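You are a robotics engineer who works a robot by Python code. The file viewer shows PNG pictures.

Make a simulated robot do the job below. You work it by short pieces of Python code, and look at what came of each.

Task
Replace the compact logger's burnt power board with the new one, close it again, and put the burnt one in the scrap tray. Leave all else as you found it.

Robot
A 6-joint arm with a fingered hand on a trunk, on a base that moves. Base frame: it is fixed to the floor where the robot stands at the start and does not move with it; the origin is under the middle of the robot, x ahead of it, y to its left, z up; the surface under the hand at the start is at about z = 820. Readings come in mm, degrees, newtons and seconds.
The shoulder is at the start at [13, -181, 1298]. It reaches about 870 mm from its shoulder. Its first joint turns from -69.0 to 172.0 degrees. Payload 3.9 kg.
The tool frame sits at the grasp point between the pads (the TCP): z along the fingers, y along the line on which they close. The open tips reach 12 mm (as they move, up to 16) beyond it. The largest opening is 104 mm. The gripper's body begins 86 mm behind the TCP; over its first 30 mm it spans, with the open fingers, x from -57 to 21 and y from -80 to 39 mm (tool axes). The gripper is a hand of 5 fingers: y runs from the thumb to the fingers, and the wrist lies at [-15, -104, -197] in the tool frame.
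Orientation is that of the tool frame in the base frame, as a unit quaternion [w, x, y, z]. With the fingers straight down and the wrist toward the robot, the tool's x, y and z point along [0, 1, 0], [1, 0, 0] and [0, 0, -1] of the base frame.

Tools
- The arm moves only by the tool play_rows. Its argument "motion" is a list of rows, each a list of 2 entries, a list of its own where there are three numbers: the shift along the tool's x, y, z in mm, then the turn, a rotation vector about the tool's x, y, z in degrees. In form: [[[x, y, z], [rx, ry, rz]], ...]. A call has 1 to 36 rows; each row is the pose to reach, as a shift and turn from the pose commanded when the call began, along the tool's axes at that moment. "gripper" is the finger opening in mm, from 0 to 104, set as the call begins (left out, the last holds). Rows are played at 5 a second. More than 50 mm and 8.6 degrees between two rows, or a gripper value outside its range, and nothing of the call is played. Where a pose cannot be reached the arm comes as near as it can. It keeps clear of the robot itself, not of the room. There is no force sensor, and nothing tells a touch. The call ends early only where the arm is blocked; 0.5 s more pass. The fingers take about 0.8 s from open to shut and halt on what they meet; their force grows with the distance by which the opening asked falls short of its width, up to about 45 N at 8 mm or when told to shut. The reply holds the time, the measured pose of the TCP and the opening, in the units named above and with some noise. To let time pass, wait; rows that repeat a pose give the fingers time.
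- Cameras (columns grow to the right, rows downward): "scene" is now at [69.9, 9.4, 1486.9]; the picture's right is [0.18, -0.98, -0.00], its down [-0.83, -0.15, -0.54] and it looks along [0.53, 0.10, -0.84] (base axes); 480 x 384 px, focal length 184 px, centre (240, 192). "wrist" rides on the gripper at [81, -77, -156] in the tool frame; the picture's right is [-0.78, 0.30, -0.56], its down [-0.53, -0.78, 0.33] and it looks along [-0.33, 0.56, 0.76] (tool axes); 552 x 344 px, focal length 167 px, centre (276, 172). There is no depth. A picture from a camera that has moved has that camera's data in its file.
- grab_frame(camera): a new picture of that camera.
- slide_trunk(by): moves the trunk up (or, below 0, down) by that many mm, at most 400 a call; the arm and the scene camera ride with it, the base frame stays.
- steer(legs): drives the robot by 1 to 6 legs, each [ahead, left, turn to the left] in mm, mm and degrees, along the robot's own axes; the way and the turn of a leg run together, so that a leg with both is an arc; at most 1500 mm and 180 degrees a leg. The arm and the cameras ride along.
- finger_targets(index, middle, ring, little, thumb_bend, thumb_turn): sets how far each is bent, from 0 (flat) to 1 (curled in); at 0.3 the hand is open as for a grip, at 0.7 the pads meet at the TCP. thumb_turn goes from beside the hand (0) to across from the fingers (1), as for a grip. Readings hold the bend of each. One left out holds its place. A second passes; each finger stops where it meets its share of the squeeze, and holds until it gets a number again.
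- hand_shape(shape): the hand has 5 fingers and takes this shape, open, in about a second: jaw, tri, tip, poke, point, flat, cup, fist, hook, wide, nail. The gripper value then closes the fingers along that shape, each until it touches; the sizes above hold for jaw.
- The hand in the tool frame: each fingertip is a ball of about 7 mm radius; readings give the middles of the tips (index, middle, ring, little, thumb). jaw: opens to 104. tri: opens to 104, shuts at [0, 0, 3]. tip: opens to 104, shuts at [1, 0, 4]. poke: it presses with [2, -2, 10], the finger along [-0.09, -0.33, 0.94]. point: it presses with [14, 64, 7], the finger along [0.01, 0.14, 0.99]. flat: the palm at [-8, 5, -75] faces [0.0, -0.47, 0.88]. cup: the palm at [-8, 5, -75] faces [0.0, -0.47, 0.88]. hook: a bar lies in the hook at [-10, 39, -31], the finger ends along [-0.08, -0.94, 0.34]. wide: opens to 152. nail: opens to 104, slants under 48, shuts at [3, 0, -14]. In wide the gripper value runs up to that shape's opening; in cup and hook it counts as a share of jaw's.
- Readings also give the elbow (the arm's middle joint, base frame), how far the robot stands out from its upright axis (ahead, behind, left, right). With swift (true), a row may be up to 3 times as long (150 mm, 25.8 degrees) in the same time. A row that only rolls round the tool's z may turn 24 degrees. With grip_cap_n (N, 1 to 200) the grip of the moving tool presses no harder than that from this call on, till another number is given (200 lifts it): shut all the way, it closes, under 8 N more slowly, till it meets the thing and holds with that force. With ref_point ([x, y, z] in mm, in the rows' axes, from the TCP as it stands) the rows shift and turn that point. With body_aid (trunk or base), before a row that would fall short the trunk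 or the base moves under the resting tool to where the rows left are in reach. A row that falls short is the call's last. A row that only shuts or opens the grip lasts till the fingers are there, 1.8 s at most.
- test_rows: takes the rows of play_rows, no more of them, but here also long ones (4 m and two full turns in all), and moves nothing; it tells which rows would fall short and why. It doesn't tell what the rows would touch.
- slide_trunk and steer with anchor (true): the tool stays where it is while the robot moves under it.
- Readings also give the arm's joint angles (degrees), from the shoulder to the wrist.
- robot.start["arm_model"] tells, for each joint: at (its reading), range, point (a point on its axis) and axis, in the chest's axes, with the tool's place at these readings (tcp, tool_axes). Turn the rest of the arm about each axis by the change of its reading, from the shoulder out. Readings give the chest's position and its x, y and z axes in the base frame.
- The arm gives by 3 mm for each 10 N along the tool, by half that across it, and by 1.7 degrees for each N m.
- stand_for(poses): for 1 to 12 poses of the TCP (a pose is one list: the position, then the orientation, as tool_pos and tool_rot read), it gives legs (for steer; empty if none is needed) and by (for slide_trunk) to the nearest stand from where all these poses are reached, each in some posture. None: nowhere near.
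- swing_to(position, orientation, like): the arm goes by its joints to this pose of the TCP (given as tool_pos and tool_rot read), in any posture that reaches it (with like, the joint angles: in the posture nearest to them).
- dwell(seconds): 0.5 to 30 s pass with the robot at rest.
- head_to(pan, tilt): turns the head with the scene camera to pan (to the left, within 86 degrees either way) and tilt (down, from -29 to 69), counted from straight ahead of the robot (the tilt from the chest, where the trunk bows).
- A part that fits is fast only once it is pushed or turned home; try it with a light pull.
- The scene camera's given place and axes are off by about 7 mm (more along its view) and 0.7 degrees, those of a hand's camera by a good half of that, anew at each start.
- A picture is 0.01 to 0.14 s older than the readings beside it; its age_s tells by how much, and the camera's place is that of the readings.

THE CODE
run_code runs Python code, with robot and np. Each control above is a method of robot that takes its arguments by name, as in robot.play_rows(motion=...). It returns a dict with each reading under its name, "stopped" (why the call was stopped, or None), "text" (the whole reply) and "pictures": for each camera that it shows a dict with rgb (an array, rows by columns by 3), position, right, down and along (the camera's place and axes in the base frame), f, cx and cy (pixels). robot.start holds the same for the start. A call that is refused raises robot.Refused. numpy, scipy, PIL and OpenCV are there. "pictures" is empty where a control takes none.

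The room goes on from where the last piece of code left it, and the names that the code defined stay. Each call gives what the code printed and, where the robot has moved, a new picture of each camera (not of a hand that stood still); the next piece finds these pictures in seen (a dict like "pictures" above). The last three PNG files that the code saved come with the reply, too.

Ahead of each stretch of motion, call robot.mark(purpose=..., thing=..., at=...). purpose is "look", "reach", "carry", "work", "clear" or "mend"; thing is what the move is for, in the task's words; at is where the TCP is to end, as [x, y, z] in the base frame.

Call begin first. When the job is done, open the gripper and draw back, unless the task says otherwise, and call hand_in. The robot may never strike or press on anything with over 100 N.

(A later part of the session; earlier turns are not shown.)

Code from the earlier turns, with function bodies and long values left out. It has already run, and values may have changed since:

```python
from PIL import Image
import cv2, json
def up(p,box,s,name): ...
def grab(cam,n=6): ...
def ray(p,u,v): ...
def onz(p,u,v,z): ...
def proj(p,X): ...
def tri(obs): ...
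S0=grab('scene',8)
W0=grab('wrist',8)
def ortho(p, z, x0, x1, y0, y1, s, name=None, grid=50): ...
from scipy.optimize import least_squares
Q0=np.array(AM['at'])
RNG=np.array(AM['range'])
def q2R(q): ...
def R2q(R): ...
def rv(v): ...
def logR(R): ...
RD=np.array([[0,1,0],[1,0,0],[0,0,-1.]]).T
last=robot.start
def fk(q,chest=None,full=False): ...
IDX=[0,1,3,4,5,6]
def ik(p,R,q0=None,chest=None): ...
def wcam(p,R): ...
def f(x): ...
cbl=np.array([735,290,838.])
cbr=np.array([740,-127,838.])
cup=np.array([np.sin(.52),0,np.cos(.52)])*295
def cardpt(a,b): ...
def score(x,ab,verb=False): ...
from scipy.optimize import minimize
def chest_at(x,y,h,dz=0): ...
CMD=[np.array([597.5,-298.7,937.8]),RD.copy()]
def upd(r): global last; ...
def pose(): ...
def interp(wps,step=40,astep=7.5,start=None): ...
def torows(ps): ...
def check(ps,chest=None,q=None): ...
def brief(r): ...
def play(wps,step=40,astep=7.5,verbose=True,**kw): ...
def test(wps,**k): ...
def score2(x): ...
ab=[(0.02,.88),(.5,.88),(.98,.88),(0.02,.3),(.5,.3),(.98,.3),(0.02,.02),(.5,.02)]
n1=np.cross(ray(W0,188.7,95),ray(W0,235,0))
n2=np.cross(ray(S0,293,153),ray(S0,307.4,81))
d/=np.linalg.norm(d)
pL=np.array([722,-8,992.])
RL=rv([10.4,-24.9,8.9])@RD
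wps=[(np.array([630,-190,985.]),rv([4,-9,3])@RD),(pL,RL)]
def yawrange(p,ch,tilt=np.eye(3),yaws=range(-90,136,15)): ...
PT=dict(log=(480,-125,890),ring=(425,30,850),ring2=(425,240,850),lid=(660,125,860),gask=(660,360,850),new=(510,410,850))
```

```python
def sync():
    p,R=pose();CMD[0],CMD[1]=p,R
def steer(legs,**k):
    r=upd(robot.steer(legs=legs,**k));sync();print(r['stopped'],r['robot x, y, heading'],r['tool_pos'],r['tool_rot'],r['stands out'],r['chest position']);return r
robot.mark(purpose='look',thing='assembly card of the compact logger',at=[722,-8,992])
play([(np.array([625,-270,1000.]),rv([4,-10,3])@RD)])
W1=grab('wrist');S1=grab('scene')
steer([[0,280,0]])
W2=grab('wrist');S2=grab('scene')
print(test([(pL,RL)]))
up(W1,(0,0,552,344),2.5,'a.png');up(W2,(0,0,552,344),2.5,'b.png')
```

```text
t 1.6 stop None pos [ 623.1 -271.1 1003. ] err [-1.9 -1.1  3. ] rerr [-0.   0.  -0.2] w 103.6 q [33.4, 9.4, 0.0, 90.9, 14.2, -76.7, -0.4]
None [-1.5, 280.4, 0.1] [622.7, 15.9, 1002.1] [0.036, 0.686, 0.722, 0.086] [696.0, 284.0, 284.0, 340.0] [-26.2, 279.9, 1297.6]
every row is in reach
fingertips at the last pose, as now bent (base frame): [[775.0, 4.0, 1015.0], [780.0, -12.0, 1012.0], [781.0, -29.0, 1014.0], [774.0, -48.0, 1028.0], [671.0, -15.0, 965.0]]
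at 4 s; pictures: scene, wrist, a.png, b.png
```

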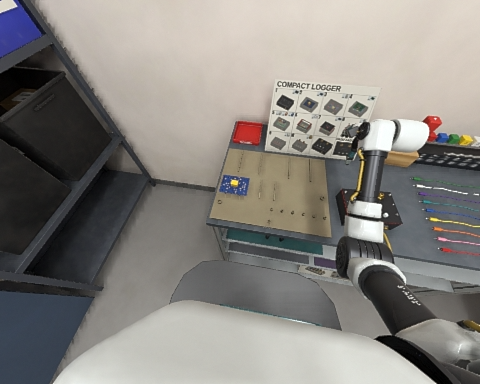

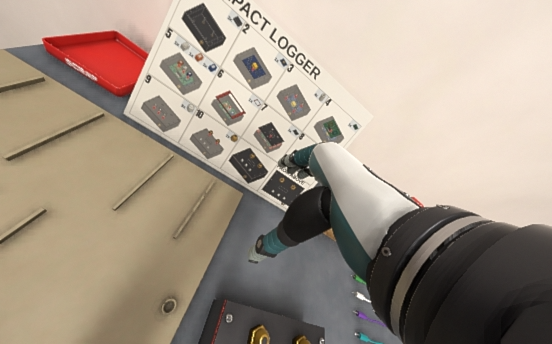

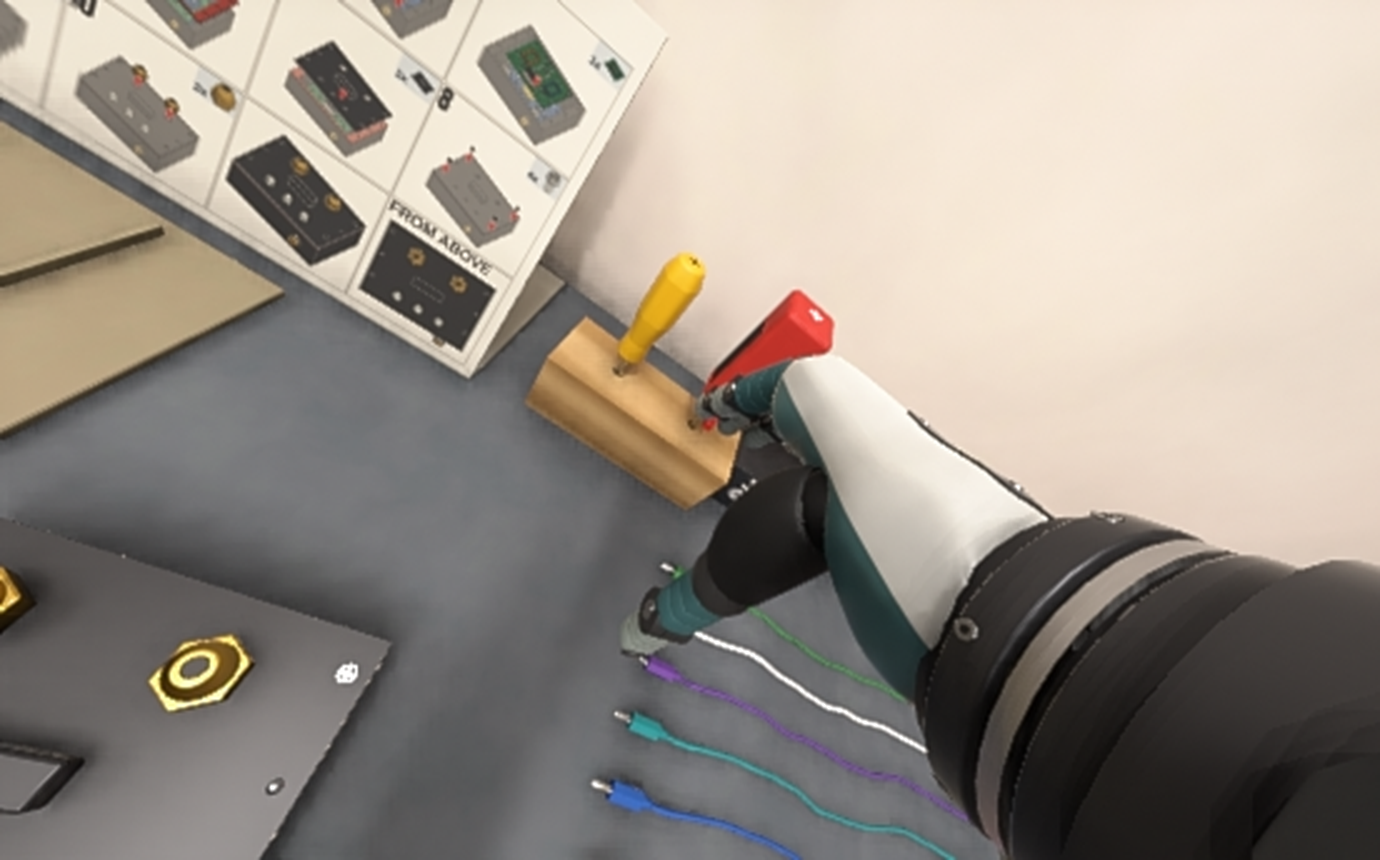

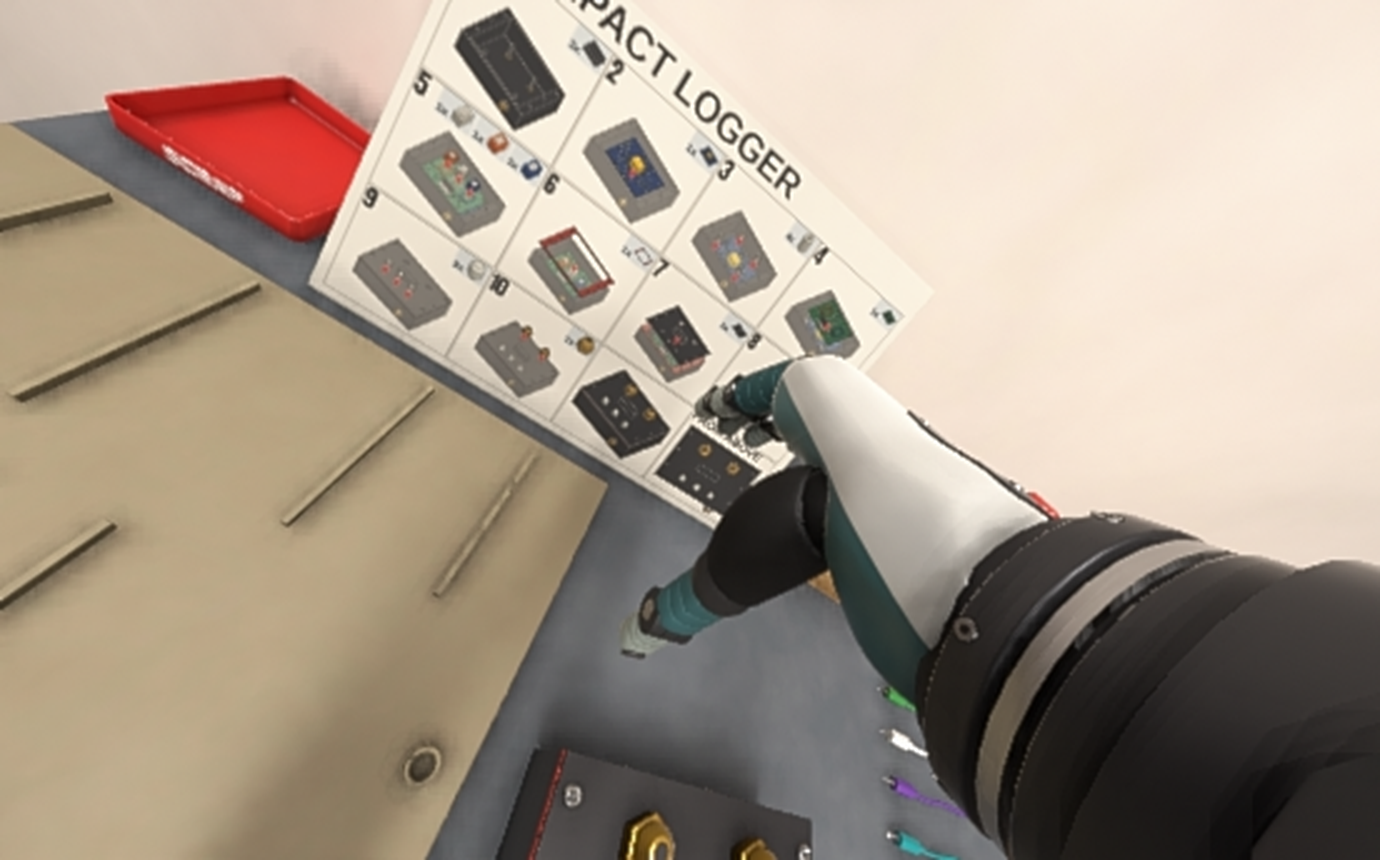

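```python
print(tri([(W0,188.7,95),(W1,470/2.5,377/2.5)]), tri([(W1,667/2.5,40/2.5),(W2,934/2.5,292/2.5),(S0,307.4,81)]), tri([(W2,310/2.5,285/2.5),(S0,208.4,144)]))
def rect(p,o,ex,ey,w,h,s,name=None):
    a,b=np.meshgrid(np.arange(0,w,1/s),np.arange(0,h,1/s))
    uv=proj(p,o+a[...,None]*ex+b[...,None]*ey).astype(np.float32)
    im=cv2.remap(p['rgb'],uv[...,0]-.5,uv[...,1]-.5,cv2.INTER_LANCZOS4)
    if name: Image.fromarray(im).save(name)
    return im
ex=(cbr-cbl)/np.linalg.norm(cbr-cbl);ey=-cup/np.linalg.norm(cup)
rect(W2,cbl-ey*320-ex*20,ex,ey,470,350,3.2,'a.png');
```

```text
(array([ 782.87, -108.18,  782.1 ]), [array([0.1, 0. ]), array([-0.1,  0. ])]) (array([ 912.26, -120.62, 1079.01]), [array([ 3.3, -0.9]), array([ 0.4, -0.4]), array([-1.4,  1.4])]) (array([756.06, 302.87, 813.25]), [array([0.1, 0.5]), array([-0.1, -0.2])])
at 4 s; pictures: a.png
```

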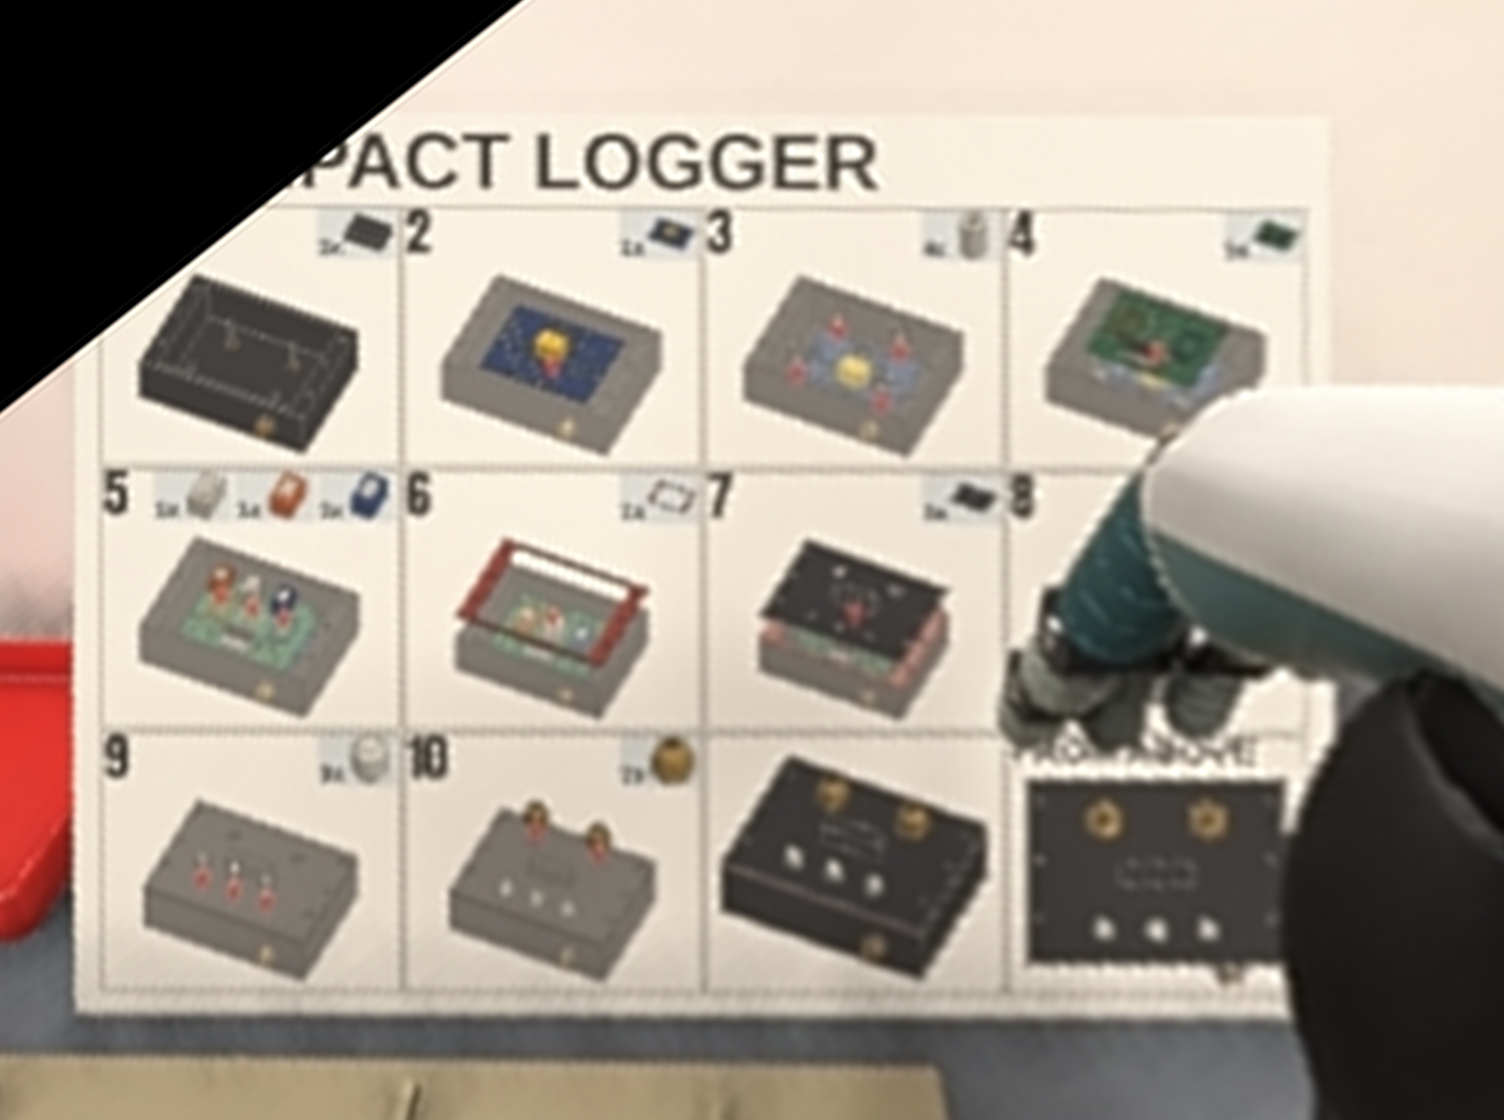

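```python
fr=[robot.grab_frame(camera='wrist') for i in range(6)]
for f in fr: print(f['pictures']['wrist']['position'],f['pictures']['wrist']['along']*100,f['pictures']['wrist']['age_s'],f['pictures']['wrist']['rgb'][200:230,20:60].mean((0,1)),f['pictures']['wrist']['rgb'][200:230,20:60].std((0,1)))
print(np.abs(fr[0]['pictures']['wrist']['rgb'].astype(float)-fr[3]['pictures']['wrist']['rgb']).mean())
p,R=pose();print(wcam(p,R)['position'])
print(last['text'])
up(W1,(200,80,350,215),9,'a.png')
up(W1,(20,0,280,150),5.5,'b.png')
up(S2,(380,105,480,200),11,'c.png')
```

```text
[ 517.8   80.6 1148.7] [ 69.52 -25.16 -67.33] 0.087 [168.85 150.5  120.22] [31.01 28.67 24.64]
[ 517.8   80.6 1148.7] [ 69.52 -25.16 -67.33] 0.087 [171.86 153.13 122.33] [31.45 29.11 25.04]
[ 517.8   80.6 1148.7] [ 69.52 -25.16 -67.33] 0.087 [175.97 156.98 125.36] [32.1  29.75 25.58]
[ 517.8   80.6 1148.7] [ 69.52 -25.16 -67.33] 0.087 [165.16 147.14 117.44] [30.29 28.12 24.15]
[ 517.8   80.6 1148.7] [ 69.52 -25.16 -67.33] 0.087 [165.55 147.55 117.71] [30.37 28.15 24.2 ]
[ 517.8   80.6 1148.7] [ 69.52 -25.16 -67.33] 0.087 [168.38 150.15 119.83] [30.89 28.62 24.61]
3.4686218542860354
[ 514.82   81.35 1147.59]
clock: 4.1
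tool_pos: [622.7, 15.9, 1002.1]
tool_rot: [0.036, 0.686, 0.722, 0.086]
width: 103.6
shape: jaw
bend: [0.3, 0.3, 0.3, 0.3, 0.3, 0.97]
fingertips: [[6.0, 58.5, 3.0], [-11.1, 58.5, 4.0], [-27.3, 59.0, 1.2], [-43.5, 56.7, -18.9], [-0.1, -59.1, 1.8]]
joint angles: [33.4, 9.4, 0.0, 90.9, 14.2, -76.8, -0.4]
elbow: [212.3, 48.3, 1038.9]
trunk travel left (down, up): [-400.0, 57.0]
robot x, y, heading: [-1.5, 280.4, 0.1]
stands out: [696.0, 284.0, 284.0, 340.0]
chest position: [-26.2, 279.9, 1297.6]
chest axes: [[0.9999, 0.0031, -0.0111], [-0.0031, 1.0, 0.0016], [0.0111, -0.0015, 0.9999]]
head pan, tilt: [10.1, 56.9]
at 4 s; pictures: a.png, b.png, c.png
```

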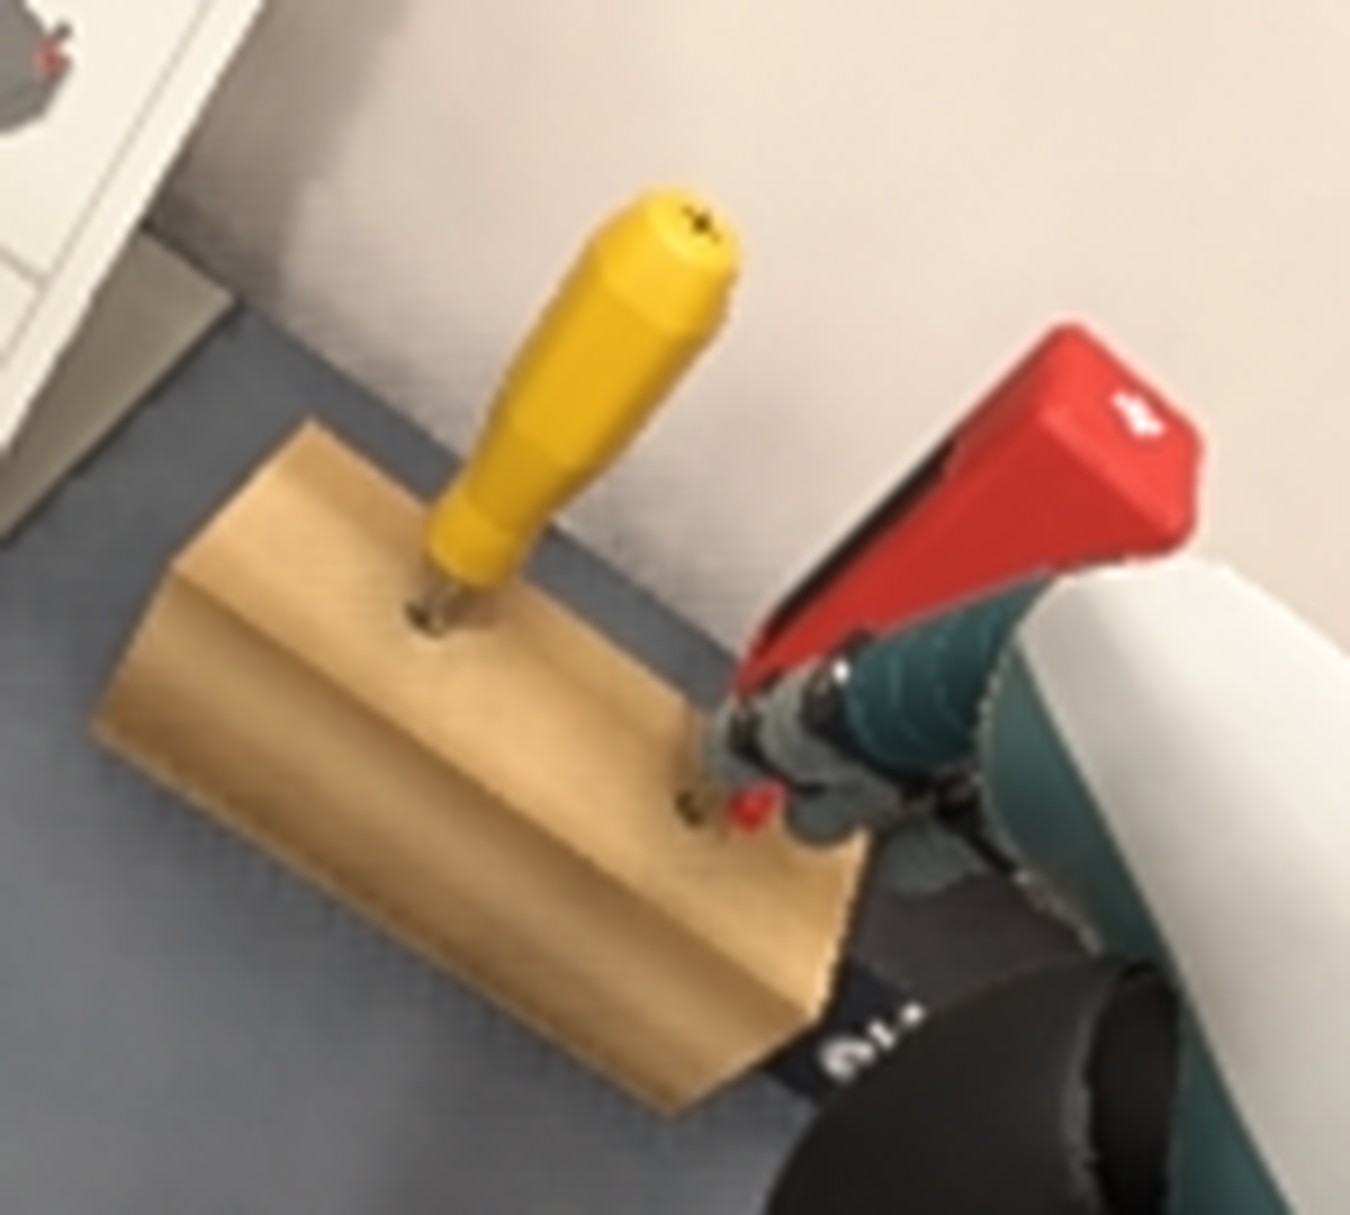

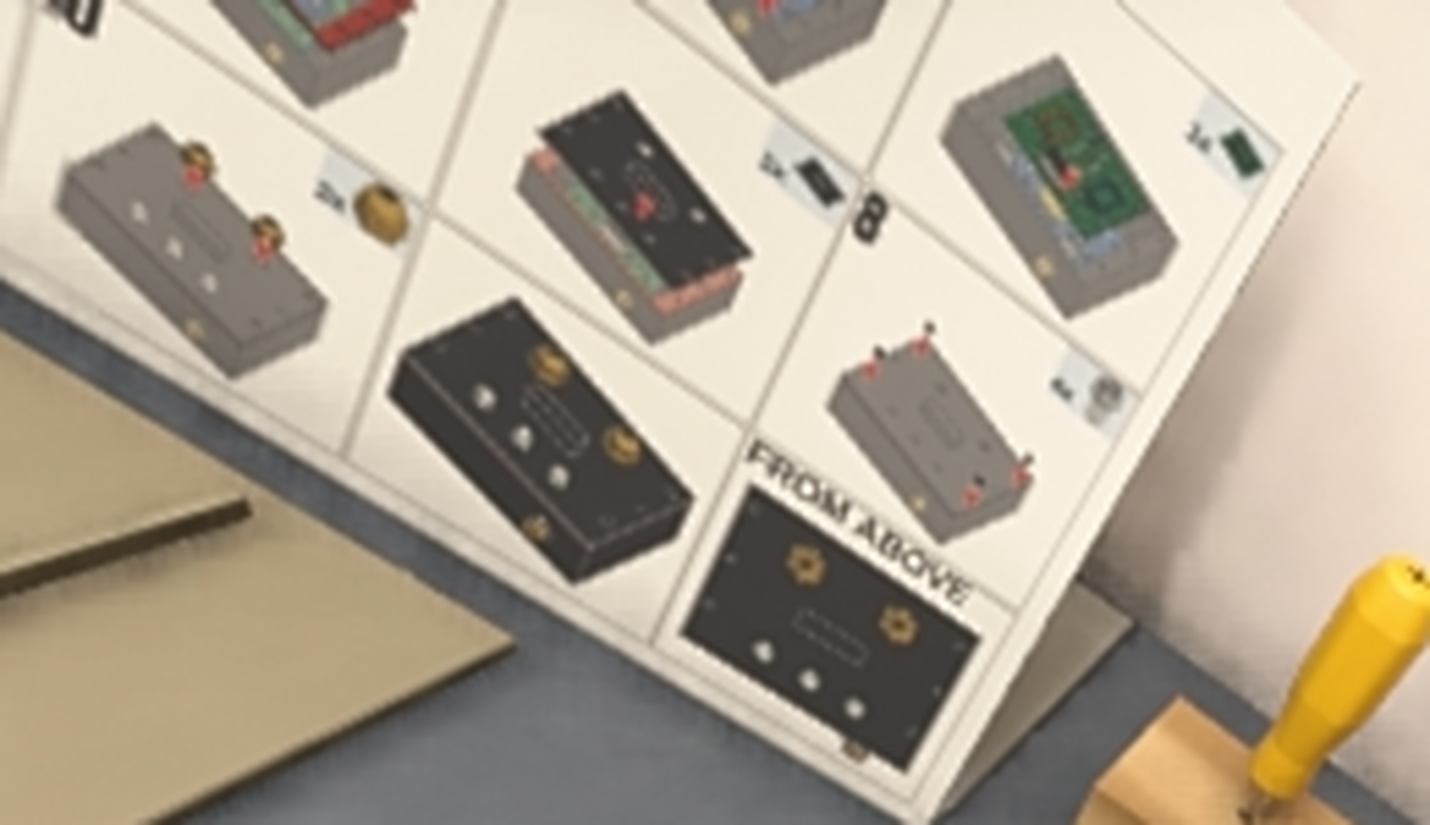

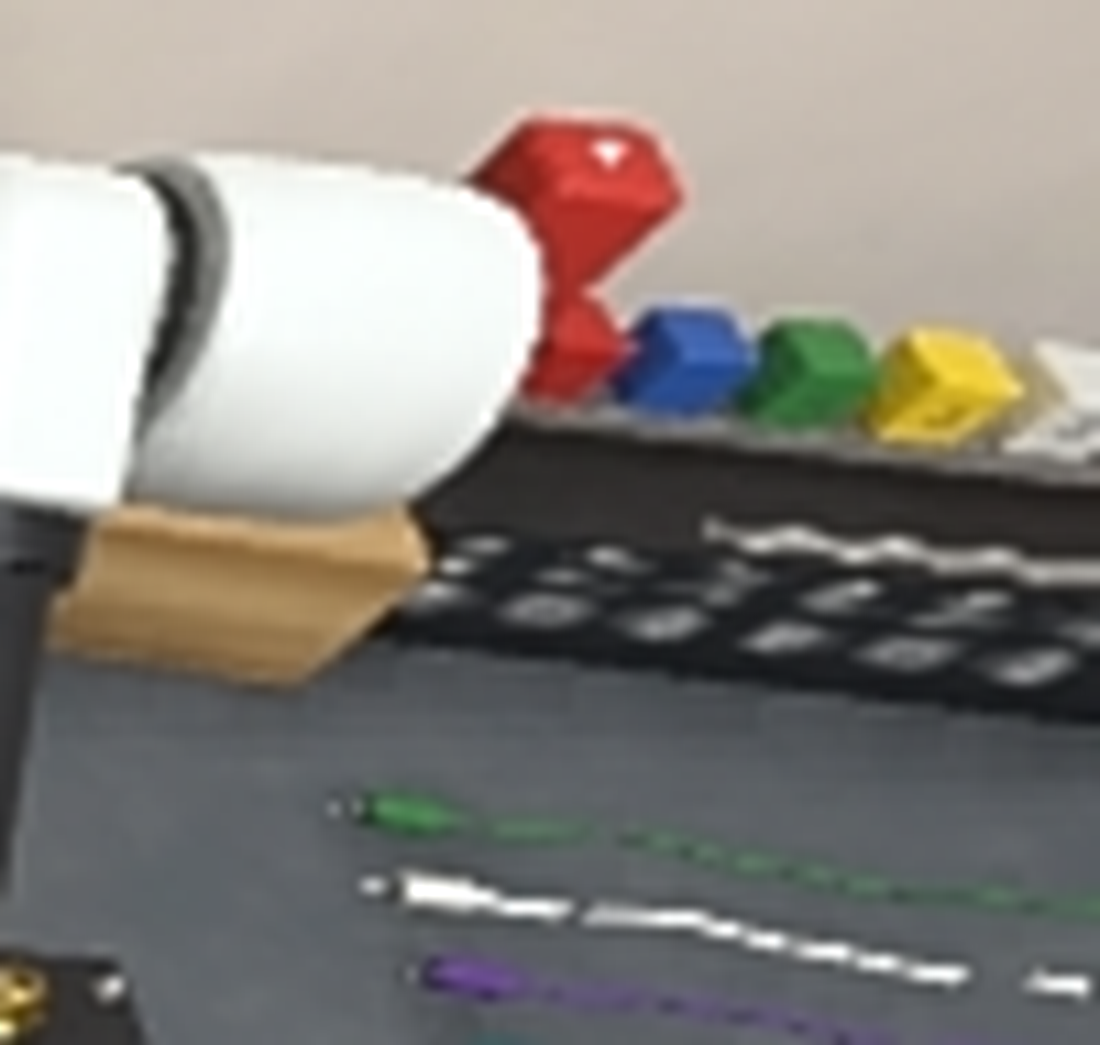

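```python
def camM(p): return np.stack([p['right'],p['down'],p['along']],1)
def orth(M):
    U,s,V=np.linalg.svd(M);return U@V
CAMP=np.array([81,-77,-156.]); CAMR=orth(RD.T@camM(W0)); print(CAMR.T)
def toolfromcam(p):
    R=orth(camM(p))@CAMR.T; return p['position']-R@CAMP,R
for W,pc,Rc in [(W0,[597.5,-298.7,937.8],RD),(W1,[625,-270,1000.],rv([4,-10,3])@RD),(W2,[625,10,1000.],rv([4,-10,3])@RD)]:
    p,R=toolfromcam(W);print(p,p-pc,logR(R@Rc.T))
ch0=(np.array([-26.5,0,1297]),rv([0,.64,0]))
print(fk(Q0,ch0)[0],fk([33.4,9.4,0,90.9,14.2,-76.7,-.4],ch0)[0],logR(fk([33.4,9.4,0,90.9,14.2,-76.7,-.4],ch0)[1]@(rv([4,-10,3])@RD).T))
for S in (S0,S1,S2): print(S['position'],S['along']*100,S['right']*100)
up(W0,(0,130,200,344),5,'a.png');up(W1,(0,180,200,344),6,'b.png');up(W2,(130,260,350,344),6,'c.png')
```

```text
[[-0.78  0.3  -0.56]
 [-0.53 -0.78  0.33]
 [-0.33  0.56  0.76]]
[ 596.3 -299.   938.2] [-1.2 -0.3  0.4] [-0.  0.  0.]
[ 623.83 -270.49 1001.61] [-1.17 -0.49  1.61] [ 0.04  0.07 -0.25]
[ 624.79   14.91 1003.57] [-0.21  4.91  3.57] [ 0.02  0.05 -0.06]
[ 594.67 -294.3   941.54] [ 621.19 -265.07 1005.16] [-0.24 -0.02 -0.28]
[  69.9    9.4 1486.9] [ 52.83   9.83 -84.33] [ 17.61 -98.44  -0.44]
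[  70.     9.4 1486.9] [ 52.83   9.83 -84.34] [ 17.61 -98.44  -0.44]
[  69.5  293.9 1486.9] [ 52.8    9.92 -84.34] [ 17.92 -98.38  -0.35]
at 4 s; pictures: a.png, b.png, c.png
```

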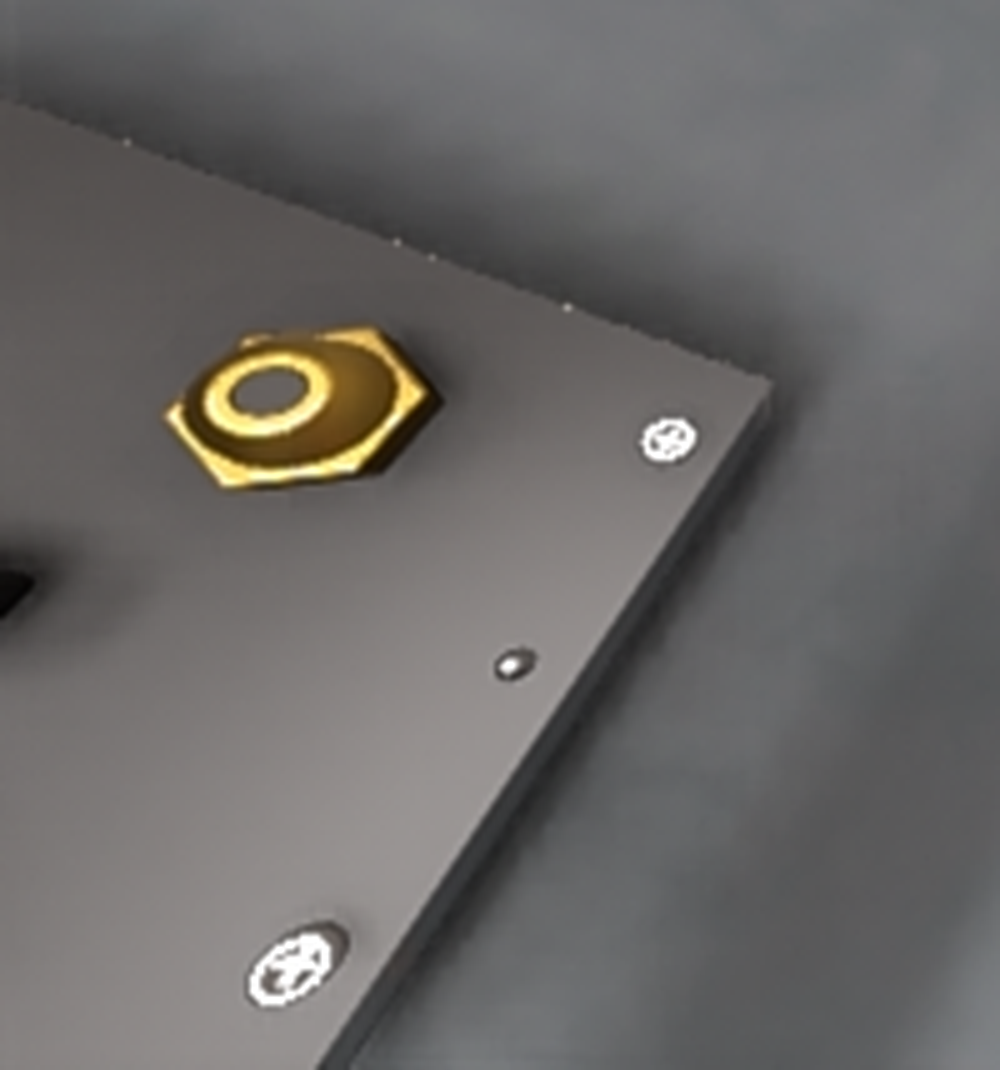

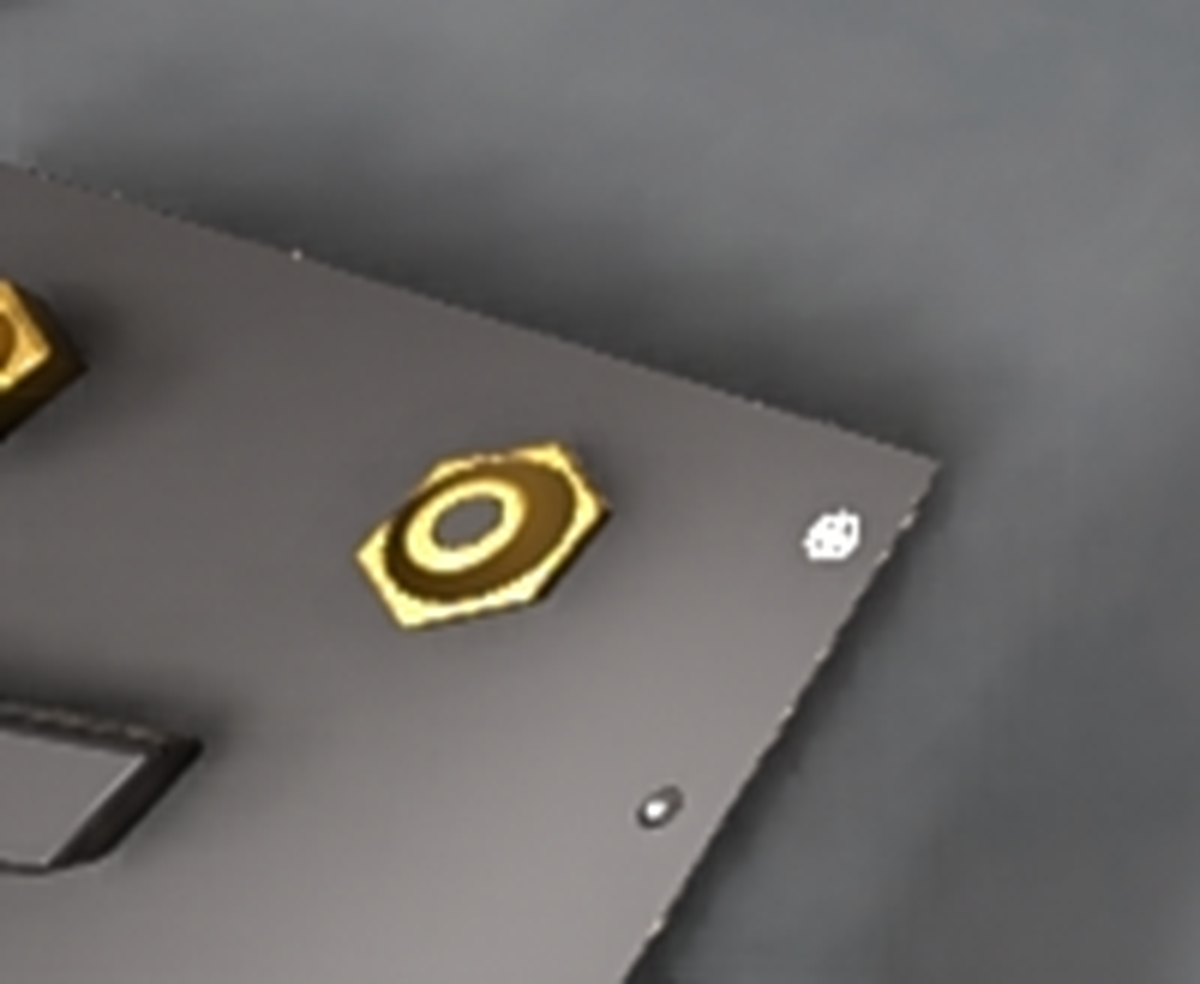

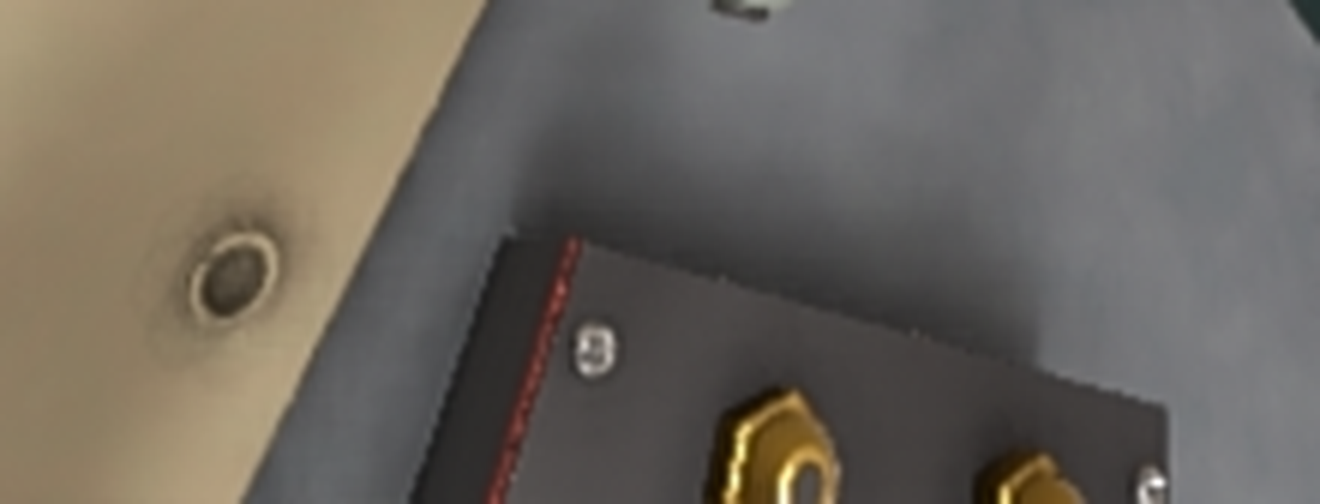

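```python
PIC=dict(W0=W0,W1=W1,W2=W2,S0=S0,S2=S2)
OBS={}
def ob(name,**k):
    for pic,uv in k.items(): OBS.setdefault(name,{})[pic]=np.array(uv,float)
ob('sRB',W0=(133.6,218.0),W1=(138.7,269.5),W2=(322.2,341.7),S0=(312.2,184.4))
ob('pinR',W0=(102.8,263),W1=(109.7,314.5),S0=(313.4,193.4))
ob('sRF',W0=(58.2,323.6),S0=(315.2,202.1))
ob('cRB',W0=(154.4,206.4),W1=(156.8,257.2),W2=(324.5,328),S0=(314.3,182.1))
ob('gR',W0=(53.4,208.2),W1=(77.8,267.7))
ob('sLB',W2=(229.2,318.3),S0=(271.4,181.5))
ob('cLB',W2=(227.2,299.7),S0=(269.3,178.6))
ob('ringL1',W2=(168.8,306.2),S0=(253,188.4))
ob('cardBR',W0=(188.6,95.4),W1=(188,150.8),S0=(293,153))
ob('cardTR',W1=(267.3,15.1),W2=(373.6,116.8),S0=(307.4,81),S2=(380,87))
ob('matRB',W0=(93.9,39.3),W1=(113.5,117.3),W2=(242.8,193.2),S0=(264.1,152.8))
ob('yTop',W0=(303,29.3),W1=(277.8,104.6),S0=(328.3,113.9))
ob('rTop',W0=(363.9,62.9),W1=(326.4,126.1),S2=(435.3,118.8))
ob('yHole',W0=(258.6,95.7),W1=(247.6,148.3),S0=(317.9,138.6))
ob('rHole',W0=(291.1,125),W1=(277.1,169.4),S0=(337,141))
ob('bTBL',W0=(243.6,67.6),W1=(234.6,126.2),S0=(306.6,132.5))
ob('bTFL',W0=(225.7,84.6),W1=(219.3,143),S0=(305.7,142.5))
ob('bBFL',W0=(214.4,108.9),W1=(210,161.1),S0=(302.1,153))
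ob('bTFR',W1=(290.6,192.8),S2=(419.3,156.1))
ob('bBFR',W1=(275,203.9),S2=(406.6,167.5))
def corr(p,*cs):
    pos=p['position'].copy();M=orth(camM(p))
    for c in cs: pos=pos+M@c[:3];M=M@rv(c[3:6])
    q=dict(p);q.update(position=pos,right=M[:,0],down=M[:,1],along=M[:,2]);return q
MW=np.zeros(6);MS=np.zeros(6);LM={};PC={};EXTRA=[]
def BA(verb=True):
    global MW,MS
    names=[n for n in OBS if len(OBS[n])>1 ];pics=sorted({k for n in names for k in OBS[n]})
    X0=np.array([LM[n] if n in LM else tri([(PIC[k],*uv) for k,uv in OBS[n].items()])[0] for n in names])
    by={k:([i for i,n in enumerate(names) if k in OBS[n]],np.array([OBS[n][k] for n in names if k in OBS[n]])) for k in pics}
    def un(x): return x[:6],x[6:12],x[12:12+6*len(pics)].reshape(-1,6),x[12+6*len(pics):].reshape(-1,3)
    def f(x):
        mw,ms,pc,X=un(x);r=[mw/[2.5,2.5,3.5,.3,.3,.3],ms/[4,4,7,.5,.5,.5]]
        for j,k in enumerate(pics):
            w=k[0]=='W';c=corr(PIC[k],mw if w else ms,pc[j]);r.append(pc[j]/([.8,.8,.8,.1,.1,.1] if w else [.7,.7,.7,.05,.05,.05]))
            r.append(((proj(c,X[by[k][0]])-by[k][1])/(.3 if w else .4)).ravel())
        D=dict(zip(names,X))
        for e in EXTRA: r.append(np.atleast_1d(e(D)))
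        return np.concatenate(r)
    r=least_squares(f,np.r_[MW,MS,np.concatenate([PC.get(k,np.zeros(6)) for k in pics]),X0.ravel()],loss='soft_l1',f_scale=2,max_nfev=25)
    MW,MS,pc,X=un(r.x);LM.update(zip(names,X));PC.update(zip(pics,pc))
    if verb:
        print('MW',MW,'MS',MS,'cost',r.cost)
        for n in names: print(n,LM[n],{k:np.round(proj(C(k),LM[n])-uv,1).tolist() for k,uv in OBS[n].items() if np.abs(proj(C(k),LM[n])-uv).max()>.6})
def C(k):
    return corr(PIC[k],MW if k[0]=='W' else MS,PC.get(k,np.zeros(6)))
EXTRA=[lambda D:np.r_[D['sRB'][2]-D['sRF'][2],D['sRB'][2]-D['sLB'][2],D['cRB'][2]-D['cLB'][2],D['bBFL'][2]-D['bBFR'][2],D['bTFL'][2]-D['bTFR'][2],D['bTFL'][2]-D['bTBL'][2]]/.5]
BA();print(PC)
```

```text
MW [ 3.79  2.91 -2.97  0.38 -0.21  0.52] MS [-4.63 -1.77  9.03  0.21  0.01  0.76] cost 89.54013441924016
sRB [ 534.45 -188.88  879.66] {}
pinR [ 494.49 -192.31  876.95] {}
sRF [ 454.51 -195.29  879.68] {}
cRB [ 552.1  -196.95  875.54] {'S0': [-0.8, -0.4]}
gR [ 518.48 -145.83  901.3 ] {}
sLB [523.02 -28.42 879.59] {}
cLB [539.93 -18.7  875.43] {}
ringL1 [515.34  39.88 820.43] {'S0': [0.1, 0.7]}
cardBR [ 743.43 -124.07  836.03] {'W1': [0.2, 0.7]}
cardTR [ 905.61 -122.12 1081.71] {'S0': [-0.3, 0.7]}
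matRB [733.02  16.95 825.  ] {'W1': [-0.0, -1.2]}
yTop [ 794.84 -220.75 1015.8 ] {'W1': [0.2, -0.6]}
rTop [ 781.69 -305.72 1044.96] {'S2': [-0.7, 0.3]}
yHole [ 779.15 -221.26  903.65] {'S0': [0.7, 0.0]}
rHole [ 757.86 -294.09  917.25] {'W0': [0.5, -0.7], 'W1': [-0.6, 1.0]}
bTBL [ 814.15 -173.3   904.21] {'W0': [0.1, -0.7], 'S0': [1.0, -0.1]}
bTFL [ 746.46 -171.73  904.82] {'S0': [2.1, -0.3]}
bBFL [ 749.39 -170.15  839.21] {'S0': [1.2, -0.7]}
bTFR [ 735.16 -343.24  905.13] {'W1': [-0.8, 0.3]}
bBFR [ 739.35 -346.03  839.17] {'S2': [1.2, -1.7]}
{'S0': array([-0.53, -0.  ,  0.28,  0.  , -0.02,  0.01]), 'S2': array([ 0.23, -0.03,  0.04, -0.  ,  0.02, -0.01]), 'W0': array([ 0.06, -1.02,  0.08,  0.32,  0.02, -0.04]), 'W1': array([ 0.33,  0.89,  0.19, -0.11, -0.07,  0.09]), 'W2': array([-0.1 ,  0.33, -0.55, -0.04,  0.03, -0.  ])}
at 4 s; pictures: none, as the robot has not moved
```

```python
def Rside(th,yaw=0,flip=False):
    t=np.radians(th);z=np.array([np.sin(t),0,-np.cos(t)]);y=np.array([0,1. if flip else -1.,0]);return rv([0,0,yaw])@np.stack([np.cross(y,z),y,z],1)
SEEDS=[Q0,[40,20,0,70,90,-50,-30],[40,20,0,70,-90,-50,90],[40,20,0,70,0,40,90],[40,20,0,70,0,-40,90],[40,20,0,70,0,-40,-90],[20,40,0,90,-60,40,60]]
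def ikall(p,R,ch=None,seeds=SEEDS):
    out=[]
    for s in seeds:
        q,e=ik(np.array(p,float),R,s,ch)
        if e<.5 and q[1]>-12 and not any(np.abs(q-o).max()<3 for o in out): out.append(q)
    return out
cp0=np.array([-26.5+2,-2.5,1297-3.]);cR0=rv([0,.64,0])
for by in (0,100,200):
  for th in (30,50,70,90):
    ch=chest_at(0,by,0)
    print(by,th,[np.round(q).tolist() for q in ikall((782,-305,1000),Rside(th,-4),ch)],[np.round(q).tolist() for q in ikall((782,-305,1080),Rside(th,-4),ch)][:1])
def P7(p,R): return [float(a) for a in p]+R2q(R)
for th in (0,30,50,70,90):
    try: print(th,robot.stand_for(poses=[P7((782,-305,1000),Rside(th,-4)),P7((782,-305,1080),Rside(th,-4))])['text'])
    except Exception as e: print(e)
```

```text
0 30 [] []
0 50 [[62.0, 5.0, 0.0, 33.0, 135.0, 55.0, -59.0]] [[65.0, -3.0, 0.0, 25.0, -54.0, -57.0, 131.0]]
0 70 [[51.0, 4.0, 0.0, 44.0, 121.0, 45.0, -37.0]] [[53.0, -1.0, 0.0, 35.0, -71.0, -45.0, 155.0]]
0 90 [] [[48.0, 2.0, 0.0, 54.0, 105.0, 41.0, -17.0]]
100 30 [] []
100 50 [] [[70.0, 6.0, 0.0, 16.0, -50.0, -47.0, 129.0]]
100 70 [[56.0, 13.0, 0.0, 33.0, 125.0, 35.0, -36.0]] [[56.0, 8.0, 0.0, 29.0, -66.0, -37.0, 155.0]]
100 90 [] [[51.0, 12.0, 0.0, 47.0, 110.0, 34.0, -15.0]]
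200 30 [] []
200 50 [] []
200 70 [] [[64.0, 24.0, 0.0, 28.0, 143.0, 29.0, -53.0]]
200 90 [] []
0 legs: None
by: None
30 legs: [[0.0, -525.0, 0.0], [0.0, 0.0, 60.0]]
by: -100.0
50 legs: [[0.0, -225.0, 0.0], [0.0, 0.0, 30.0]]
by: -200.0
70 legs: [[0.0, -150.0, 0.0], [0.0, 0.0, 15.0]]
by: -300.0
90 legs: [[0.0, -150.0, 0.0]]
by: -300.0
at 4 s; pictures: scene, wrist
```

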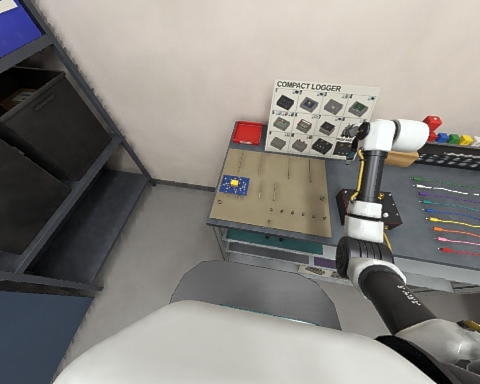

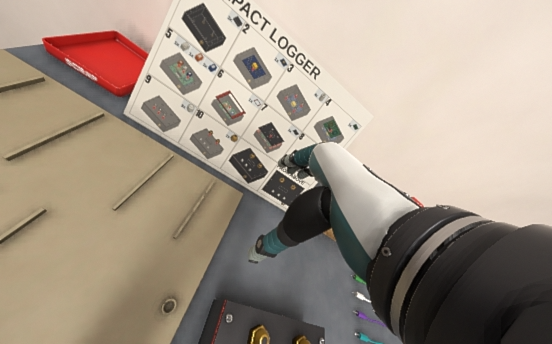

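```python
SC={'RB':(534.5,-189),'RF':(454.5,-195),'LB':(523,-28.4),'LF':(443,-34.5)}
def ik1(p,R,ch,seed=(50,10,0,60,-50,-50,130)):
    for s in (seed,(20,20,0,110,0,-50,90),(10,40,0,110,60,-50,0)):
        q,e=ik(np.array(p,float),R,s,ch)
        if e<.5 and q[1]>-10 and q[5]<0: return q
for by,h in ((60,0),(110,0),(160,0),(160,10)):
  for th in (58,):
    ch=chest_at(0,by,h)
    print('stand',by,h,th,'rack',ik1((782,-305,985),Rside(th,-4),ch),ik1((782,-305,1065),Rside(th,-4),ch))
    for n,s in list(SC.items())+[('ring0',(425,35)),('ring3',(425,160))]:
        z=1020 if len(n)==2 else 975
        print('  ',n,[(yaw,np.round(q).astype(int)[IDX].tolist()) for yaw in (0,25,50,75,100) for q in [ik1((*s,z),Rside(th,yaw),ch)] if q is not None])
```

```text
stand 60 0 58 rack None [ 59.69   3.25   0.    27.65 -56.08 -46.54 138.39]
   RB [(25, [5, -3, 117, -20, -58, 85]), (50, [3, 21, 119, 21, -54, 72]), (75, [9, 37, 109, 65, -52, 44]), (100, [26, 36, 86, 90, -76, 13])]
   RF [(25, [-9, -2, 131, -18, -58, 84]), (50, [-16, 33, 131, 16, -46, 88]), (75, [-14, 58, 123, 66, -29, 58]), (100, [7, 52, 104, 104, -61, 15])]
   LB [(75, [10, -1, 118, 31, -71, 42]), (100, [21, 12, 104, 63, -79, 26])]
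   LF [(75, [-3, 1, 133, 32, -72, 44]), (100, [7, 19, 122, 66, -75, 33])]
   ring0 [(100, [3, -1, 121, 51, -81, 23])]
   ring3 []
stand 110 0 58 rack None [ 62.71   7.84   0.    21.06 -54.99 -40.98 139.12]
   RB [(0, [9, -7, 107, -48, -63, 110]), (25, [3, 10, 116, -12, -58, 92]), (50, [0, 33, 115, 28, -46, 78]), (75, [9, 46, 103, 77, -48, 38]), (100, [29, 40, 77, 95, -78, 7])]
   RF [(0, [-4, -8, 122, -47, -63, 106]), (25, [-13, 18, 130, -12, -57, 101]), (50, [-24, 54, 125, 10, -29, 112]), (75, [-21, 77, 117, 95, -13, 42]), (100, [9, 57, 95, 113, -64, 7])]
   LB [(75, [9, 12, 118, 41, -66, 46]), (100, [21, 21, 102, 72, -76, 24])]
   LF [(75, [-6, 21, 133, 42, -60, 53]), (100, [6, 33, 119, 79, -67, 31])]
   ring0 [(75, [-9, -5, 131, 31, -67, 35]), (100, [2, 13, 121, 62, -74, 26])]
   ring3 []
stand 160 0 58 rack None None
   RB [(0, [9, 4, 107, -39, -65, 112]), (25, [1, 23, 114, -5, -54, 100]), (50, [-2, 45, 111, 36, -38, 80]), (75, [10, 52, 95, 90, -47, 29]), (100, [35, 42, 65, 97, -83, -1])]
   RF [(0, [-5, 7, 122, -37, -68, 114]), (25, [-19, 39, 126, -10, -51, 123]), (75, [-19, 86, 104, 147, -19, -3]), (100, [12, 59, 85, 117, -70, 0])]
   LB [(50, [3, 4, 123, 11, -60, 64]), (75, [8, 25, 116, 52, -59, 48]), (100, [22, 30, 97, 82, -74, 21])]
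   LF [(50, [-11, 8, 136, 11, -59, 68]), (75, [-10, 40, 130, 52, -45, 59]), (100, [4, 45, 114, 92, -60, 25])]
   ring0 [(75, [-11, 12, 131, 40, -58, 44]), (100, [1, 27, 118, 74, -66, 25])]
   ring3 [(100, [3, -8, 121, 45, -83, 20])]
stand 160 10 58 rack [ 56.58  22.72   0.    11.84 -60.05 -30.   155.21] [ 52.52  23.19   0.    36.86 -37.24 -44.57 129.01]
   RB [(0, [-2, 21, 114, -32, -74, 128]), (25, [-21, 53, 118, -13, -51, 144]), (100, [15, 62, 72, 120, -69, -4])]
   RF [(0, [-19, 29, 128, -32, -78, 138])]
   LB [(25, [-3, -5, 123, -30, -59, 93]), (50, [-9, 24, 127, 6, -52, 89]), (75, [-10, 50, 121, 49, -34, 70]), (100, [6, 53, 104, 98, -53, 22])]
   LF [(50, [-29, 34, 137, -5, -45, 107]), (100, [-21, 87, 114, 148, -22, -9])]
   ring0 [(50, [-23, -6, 137, -2, -48, 66]), (75, [-25, 31, 134, 31, -38, 66]), (100, [-16, 52, 124, 84, -37, 31])]
   ring3 [(100, [-4, 8, 127, 50, -70, 32])]
at 4 s; pictures: none, as the robot has not moved
```

```python
Rg=Rside(58,-4)
pre=np.array([782,-305,985.])-Rg[:,2]*125
ch=chest_at(0,90,0)
st=[CMD[0]+[0,-190,0],CMD[1]]
ps=interp([(pre+[0,0,100],Rg)],start=st)
print(len(ps),pre,check(ps,ch))
robot.mark(purpose='reach',thing='red power screwdriver',at=[float(a) for a in pre])
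steer([[0,-190,0]])
W3=grab('wrist');S3=grab('scene');PIC.update(W3=W3,S3=S3)
print(test([(pre+[0,0,100],Rg)]))
up(W3,(0,0,552,344),2.5,'a.png')
```

```text
14 [ 676.25 -297.61 1051.24] (np.float64(0.0), np.float64(29.2), array([ 43.,   6.,   0.,  79., -37., -71., 108.]))
None [-0.9, 89.8, 0.5] [625.3, -175.5, 1002.0] [0.035, 0.685, 0.722, 0.086] [696.0, 284.0, 284.0, 342.0] [-24.2, 86.8, 1297.1]
every row is in reach
fingertips at the last pose, as now bent (base frame): [[678.0, -355.0, 1155.0], [670.0, -356.0, 1140.0], [657.0, -355.0, 1128.0], [633.0, -351.0, 1125.0], [682.0, -238.0, 1150.0]]
at 6 s; pictures: scene, wrist, a.png
```

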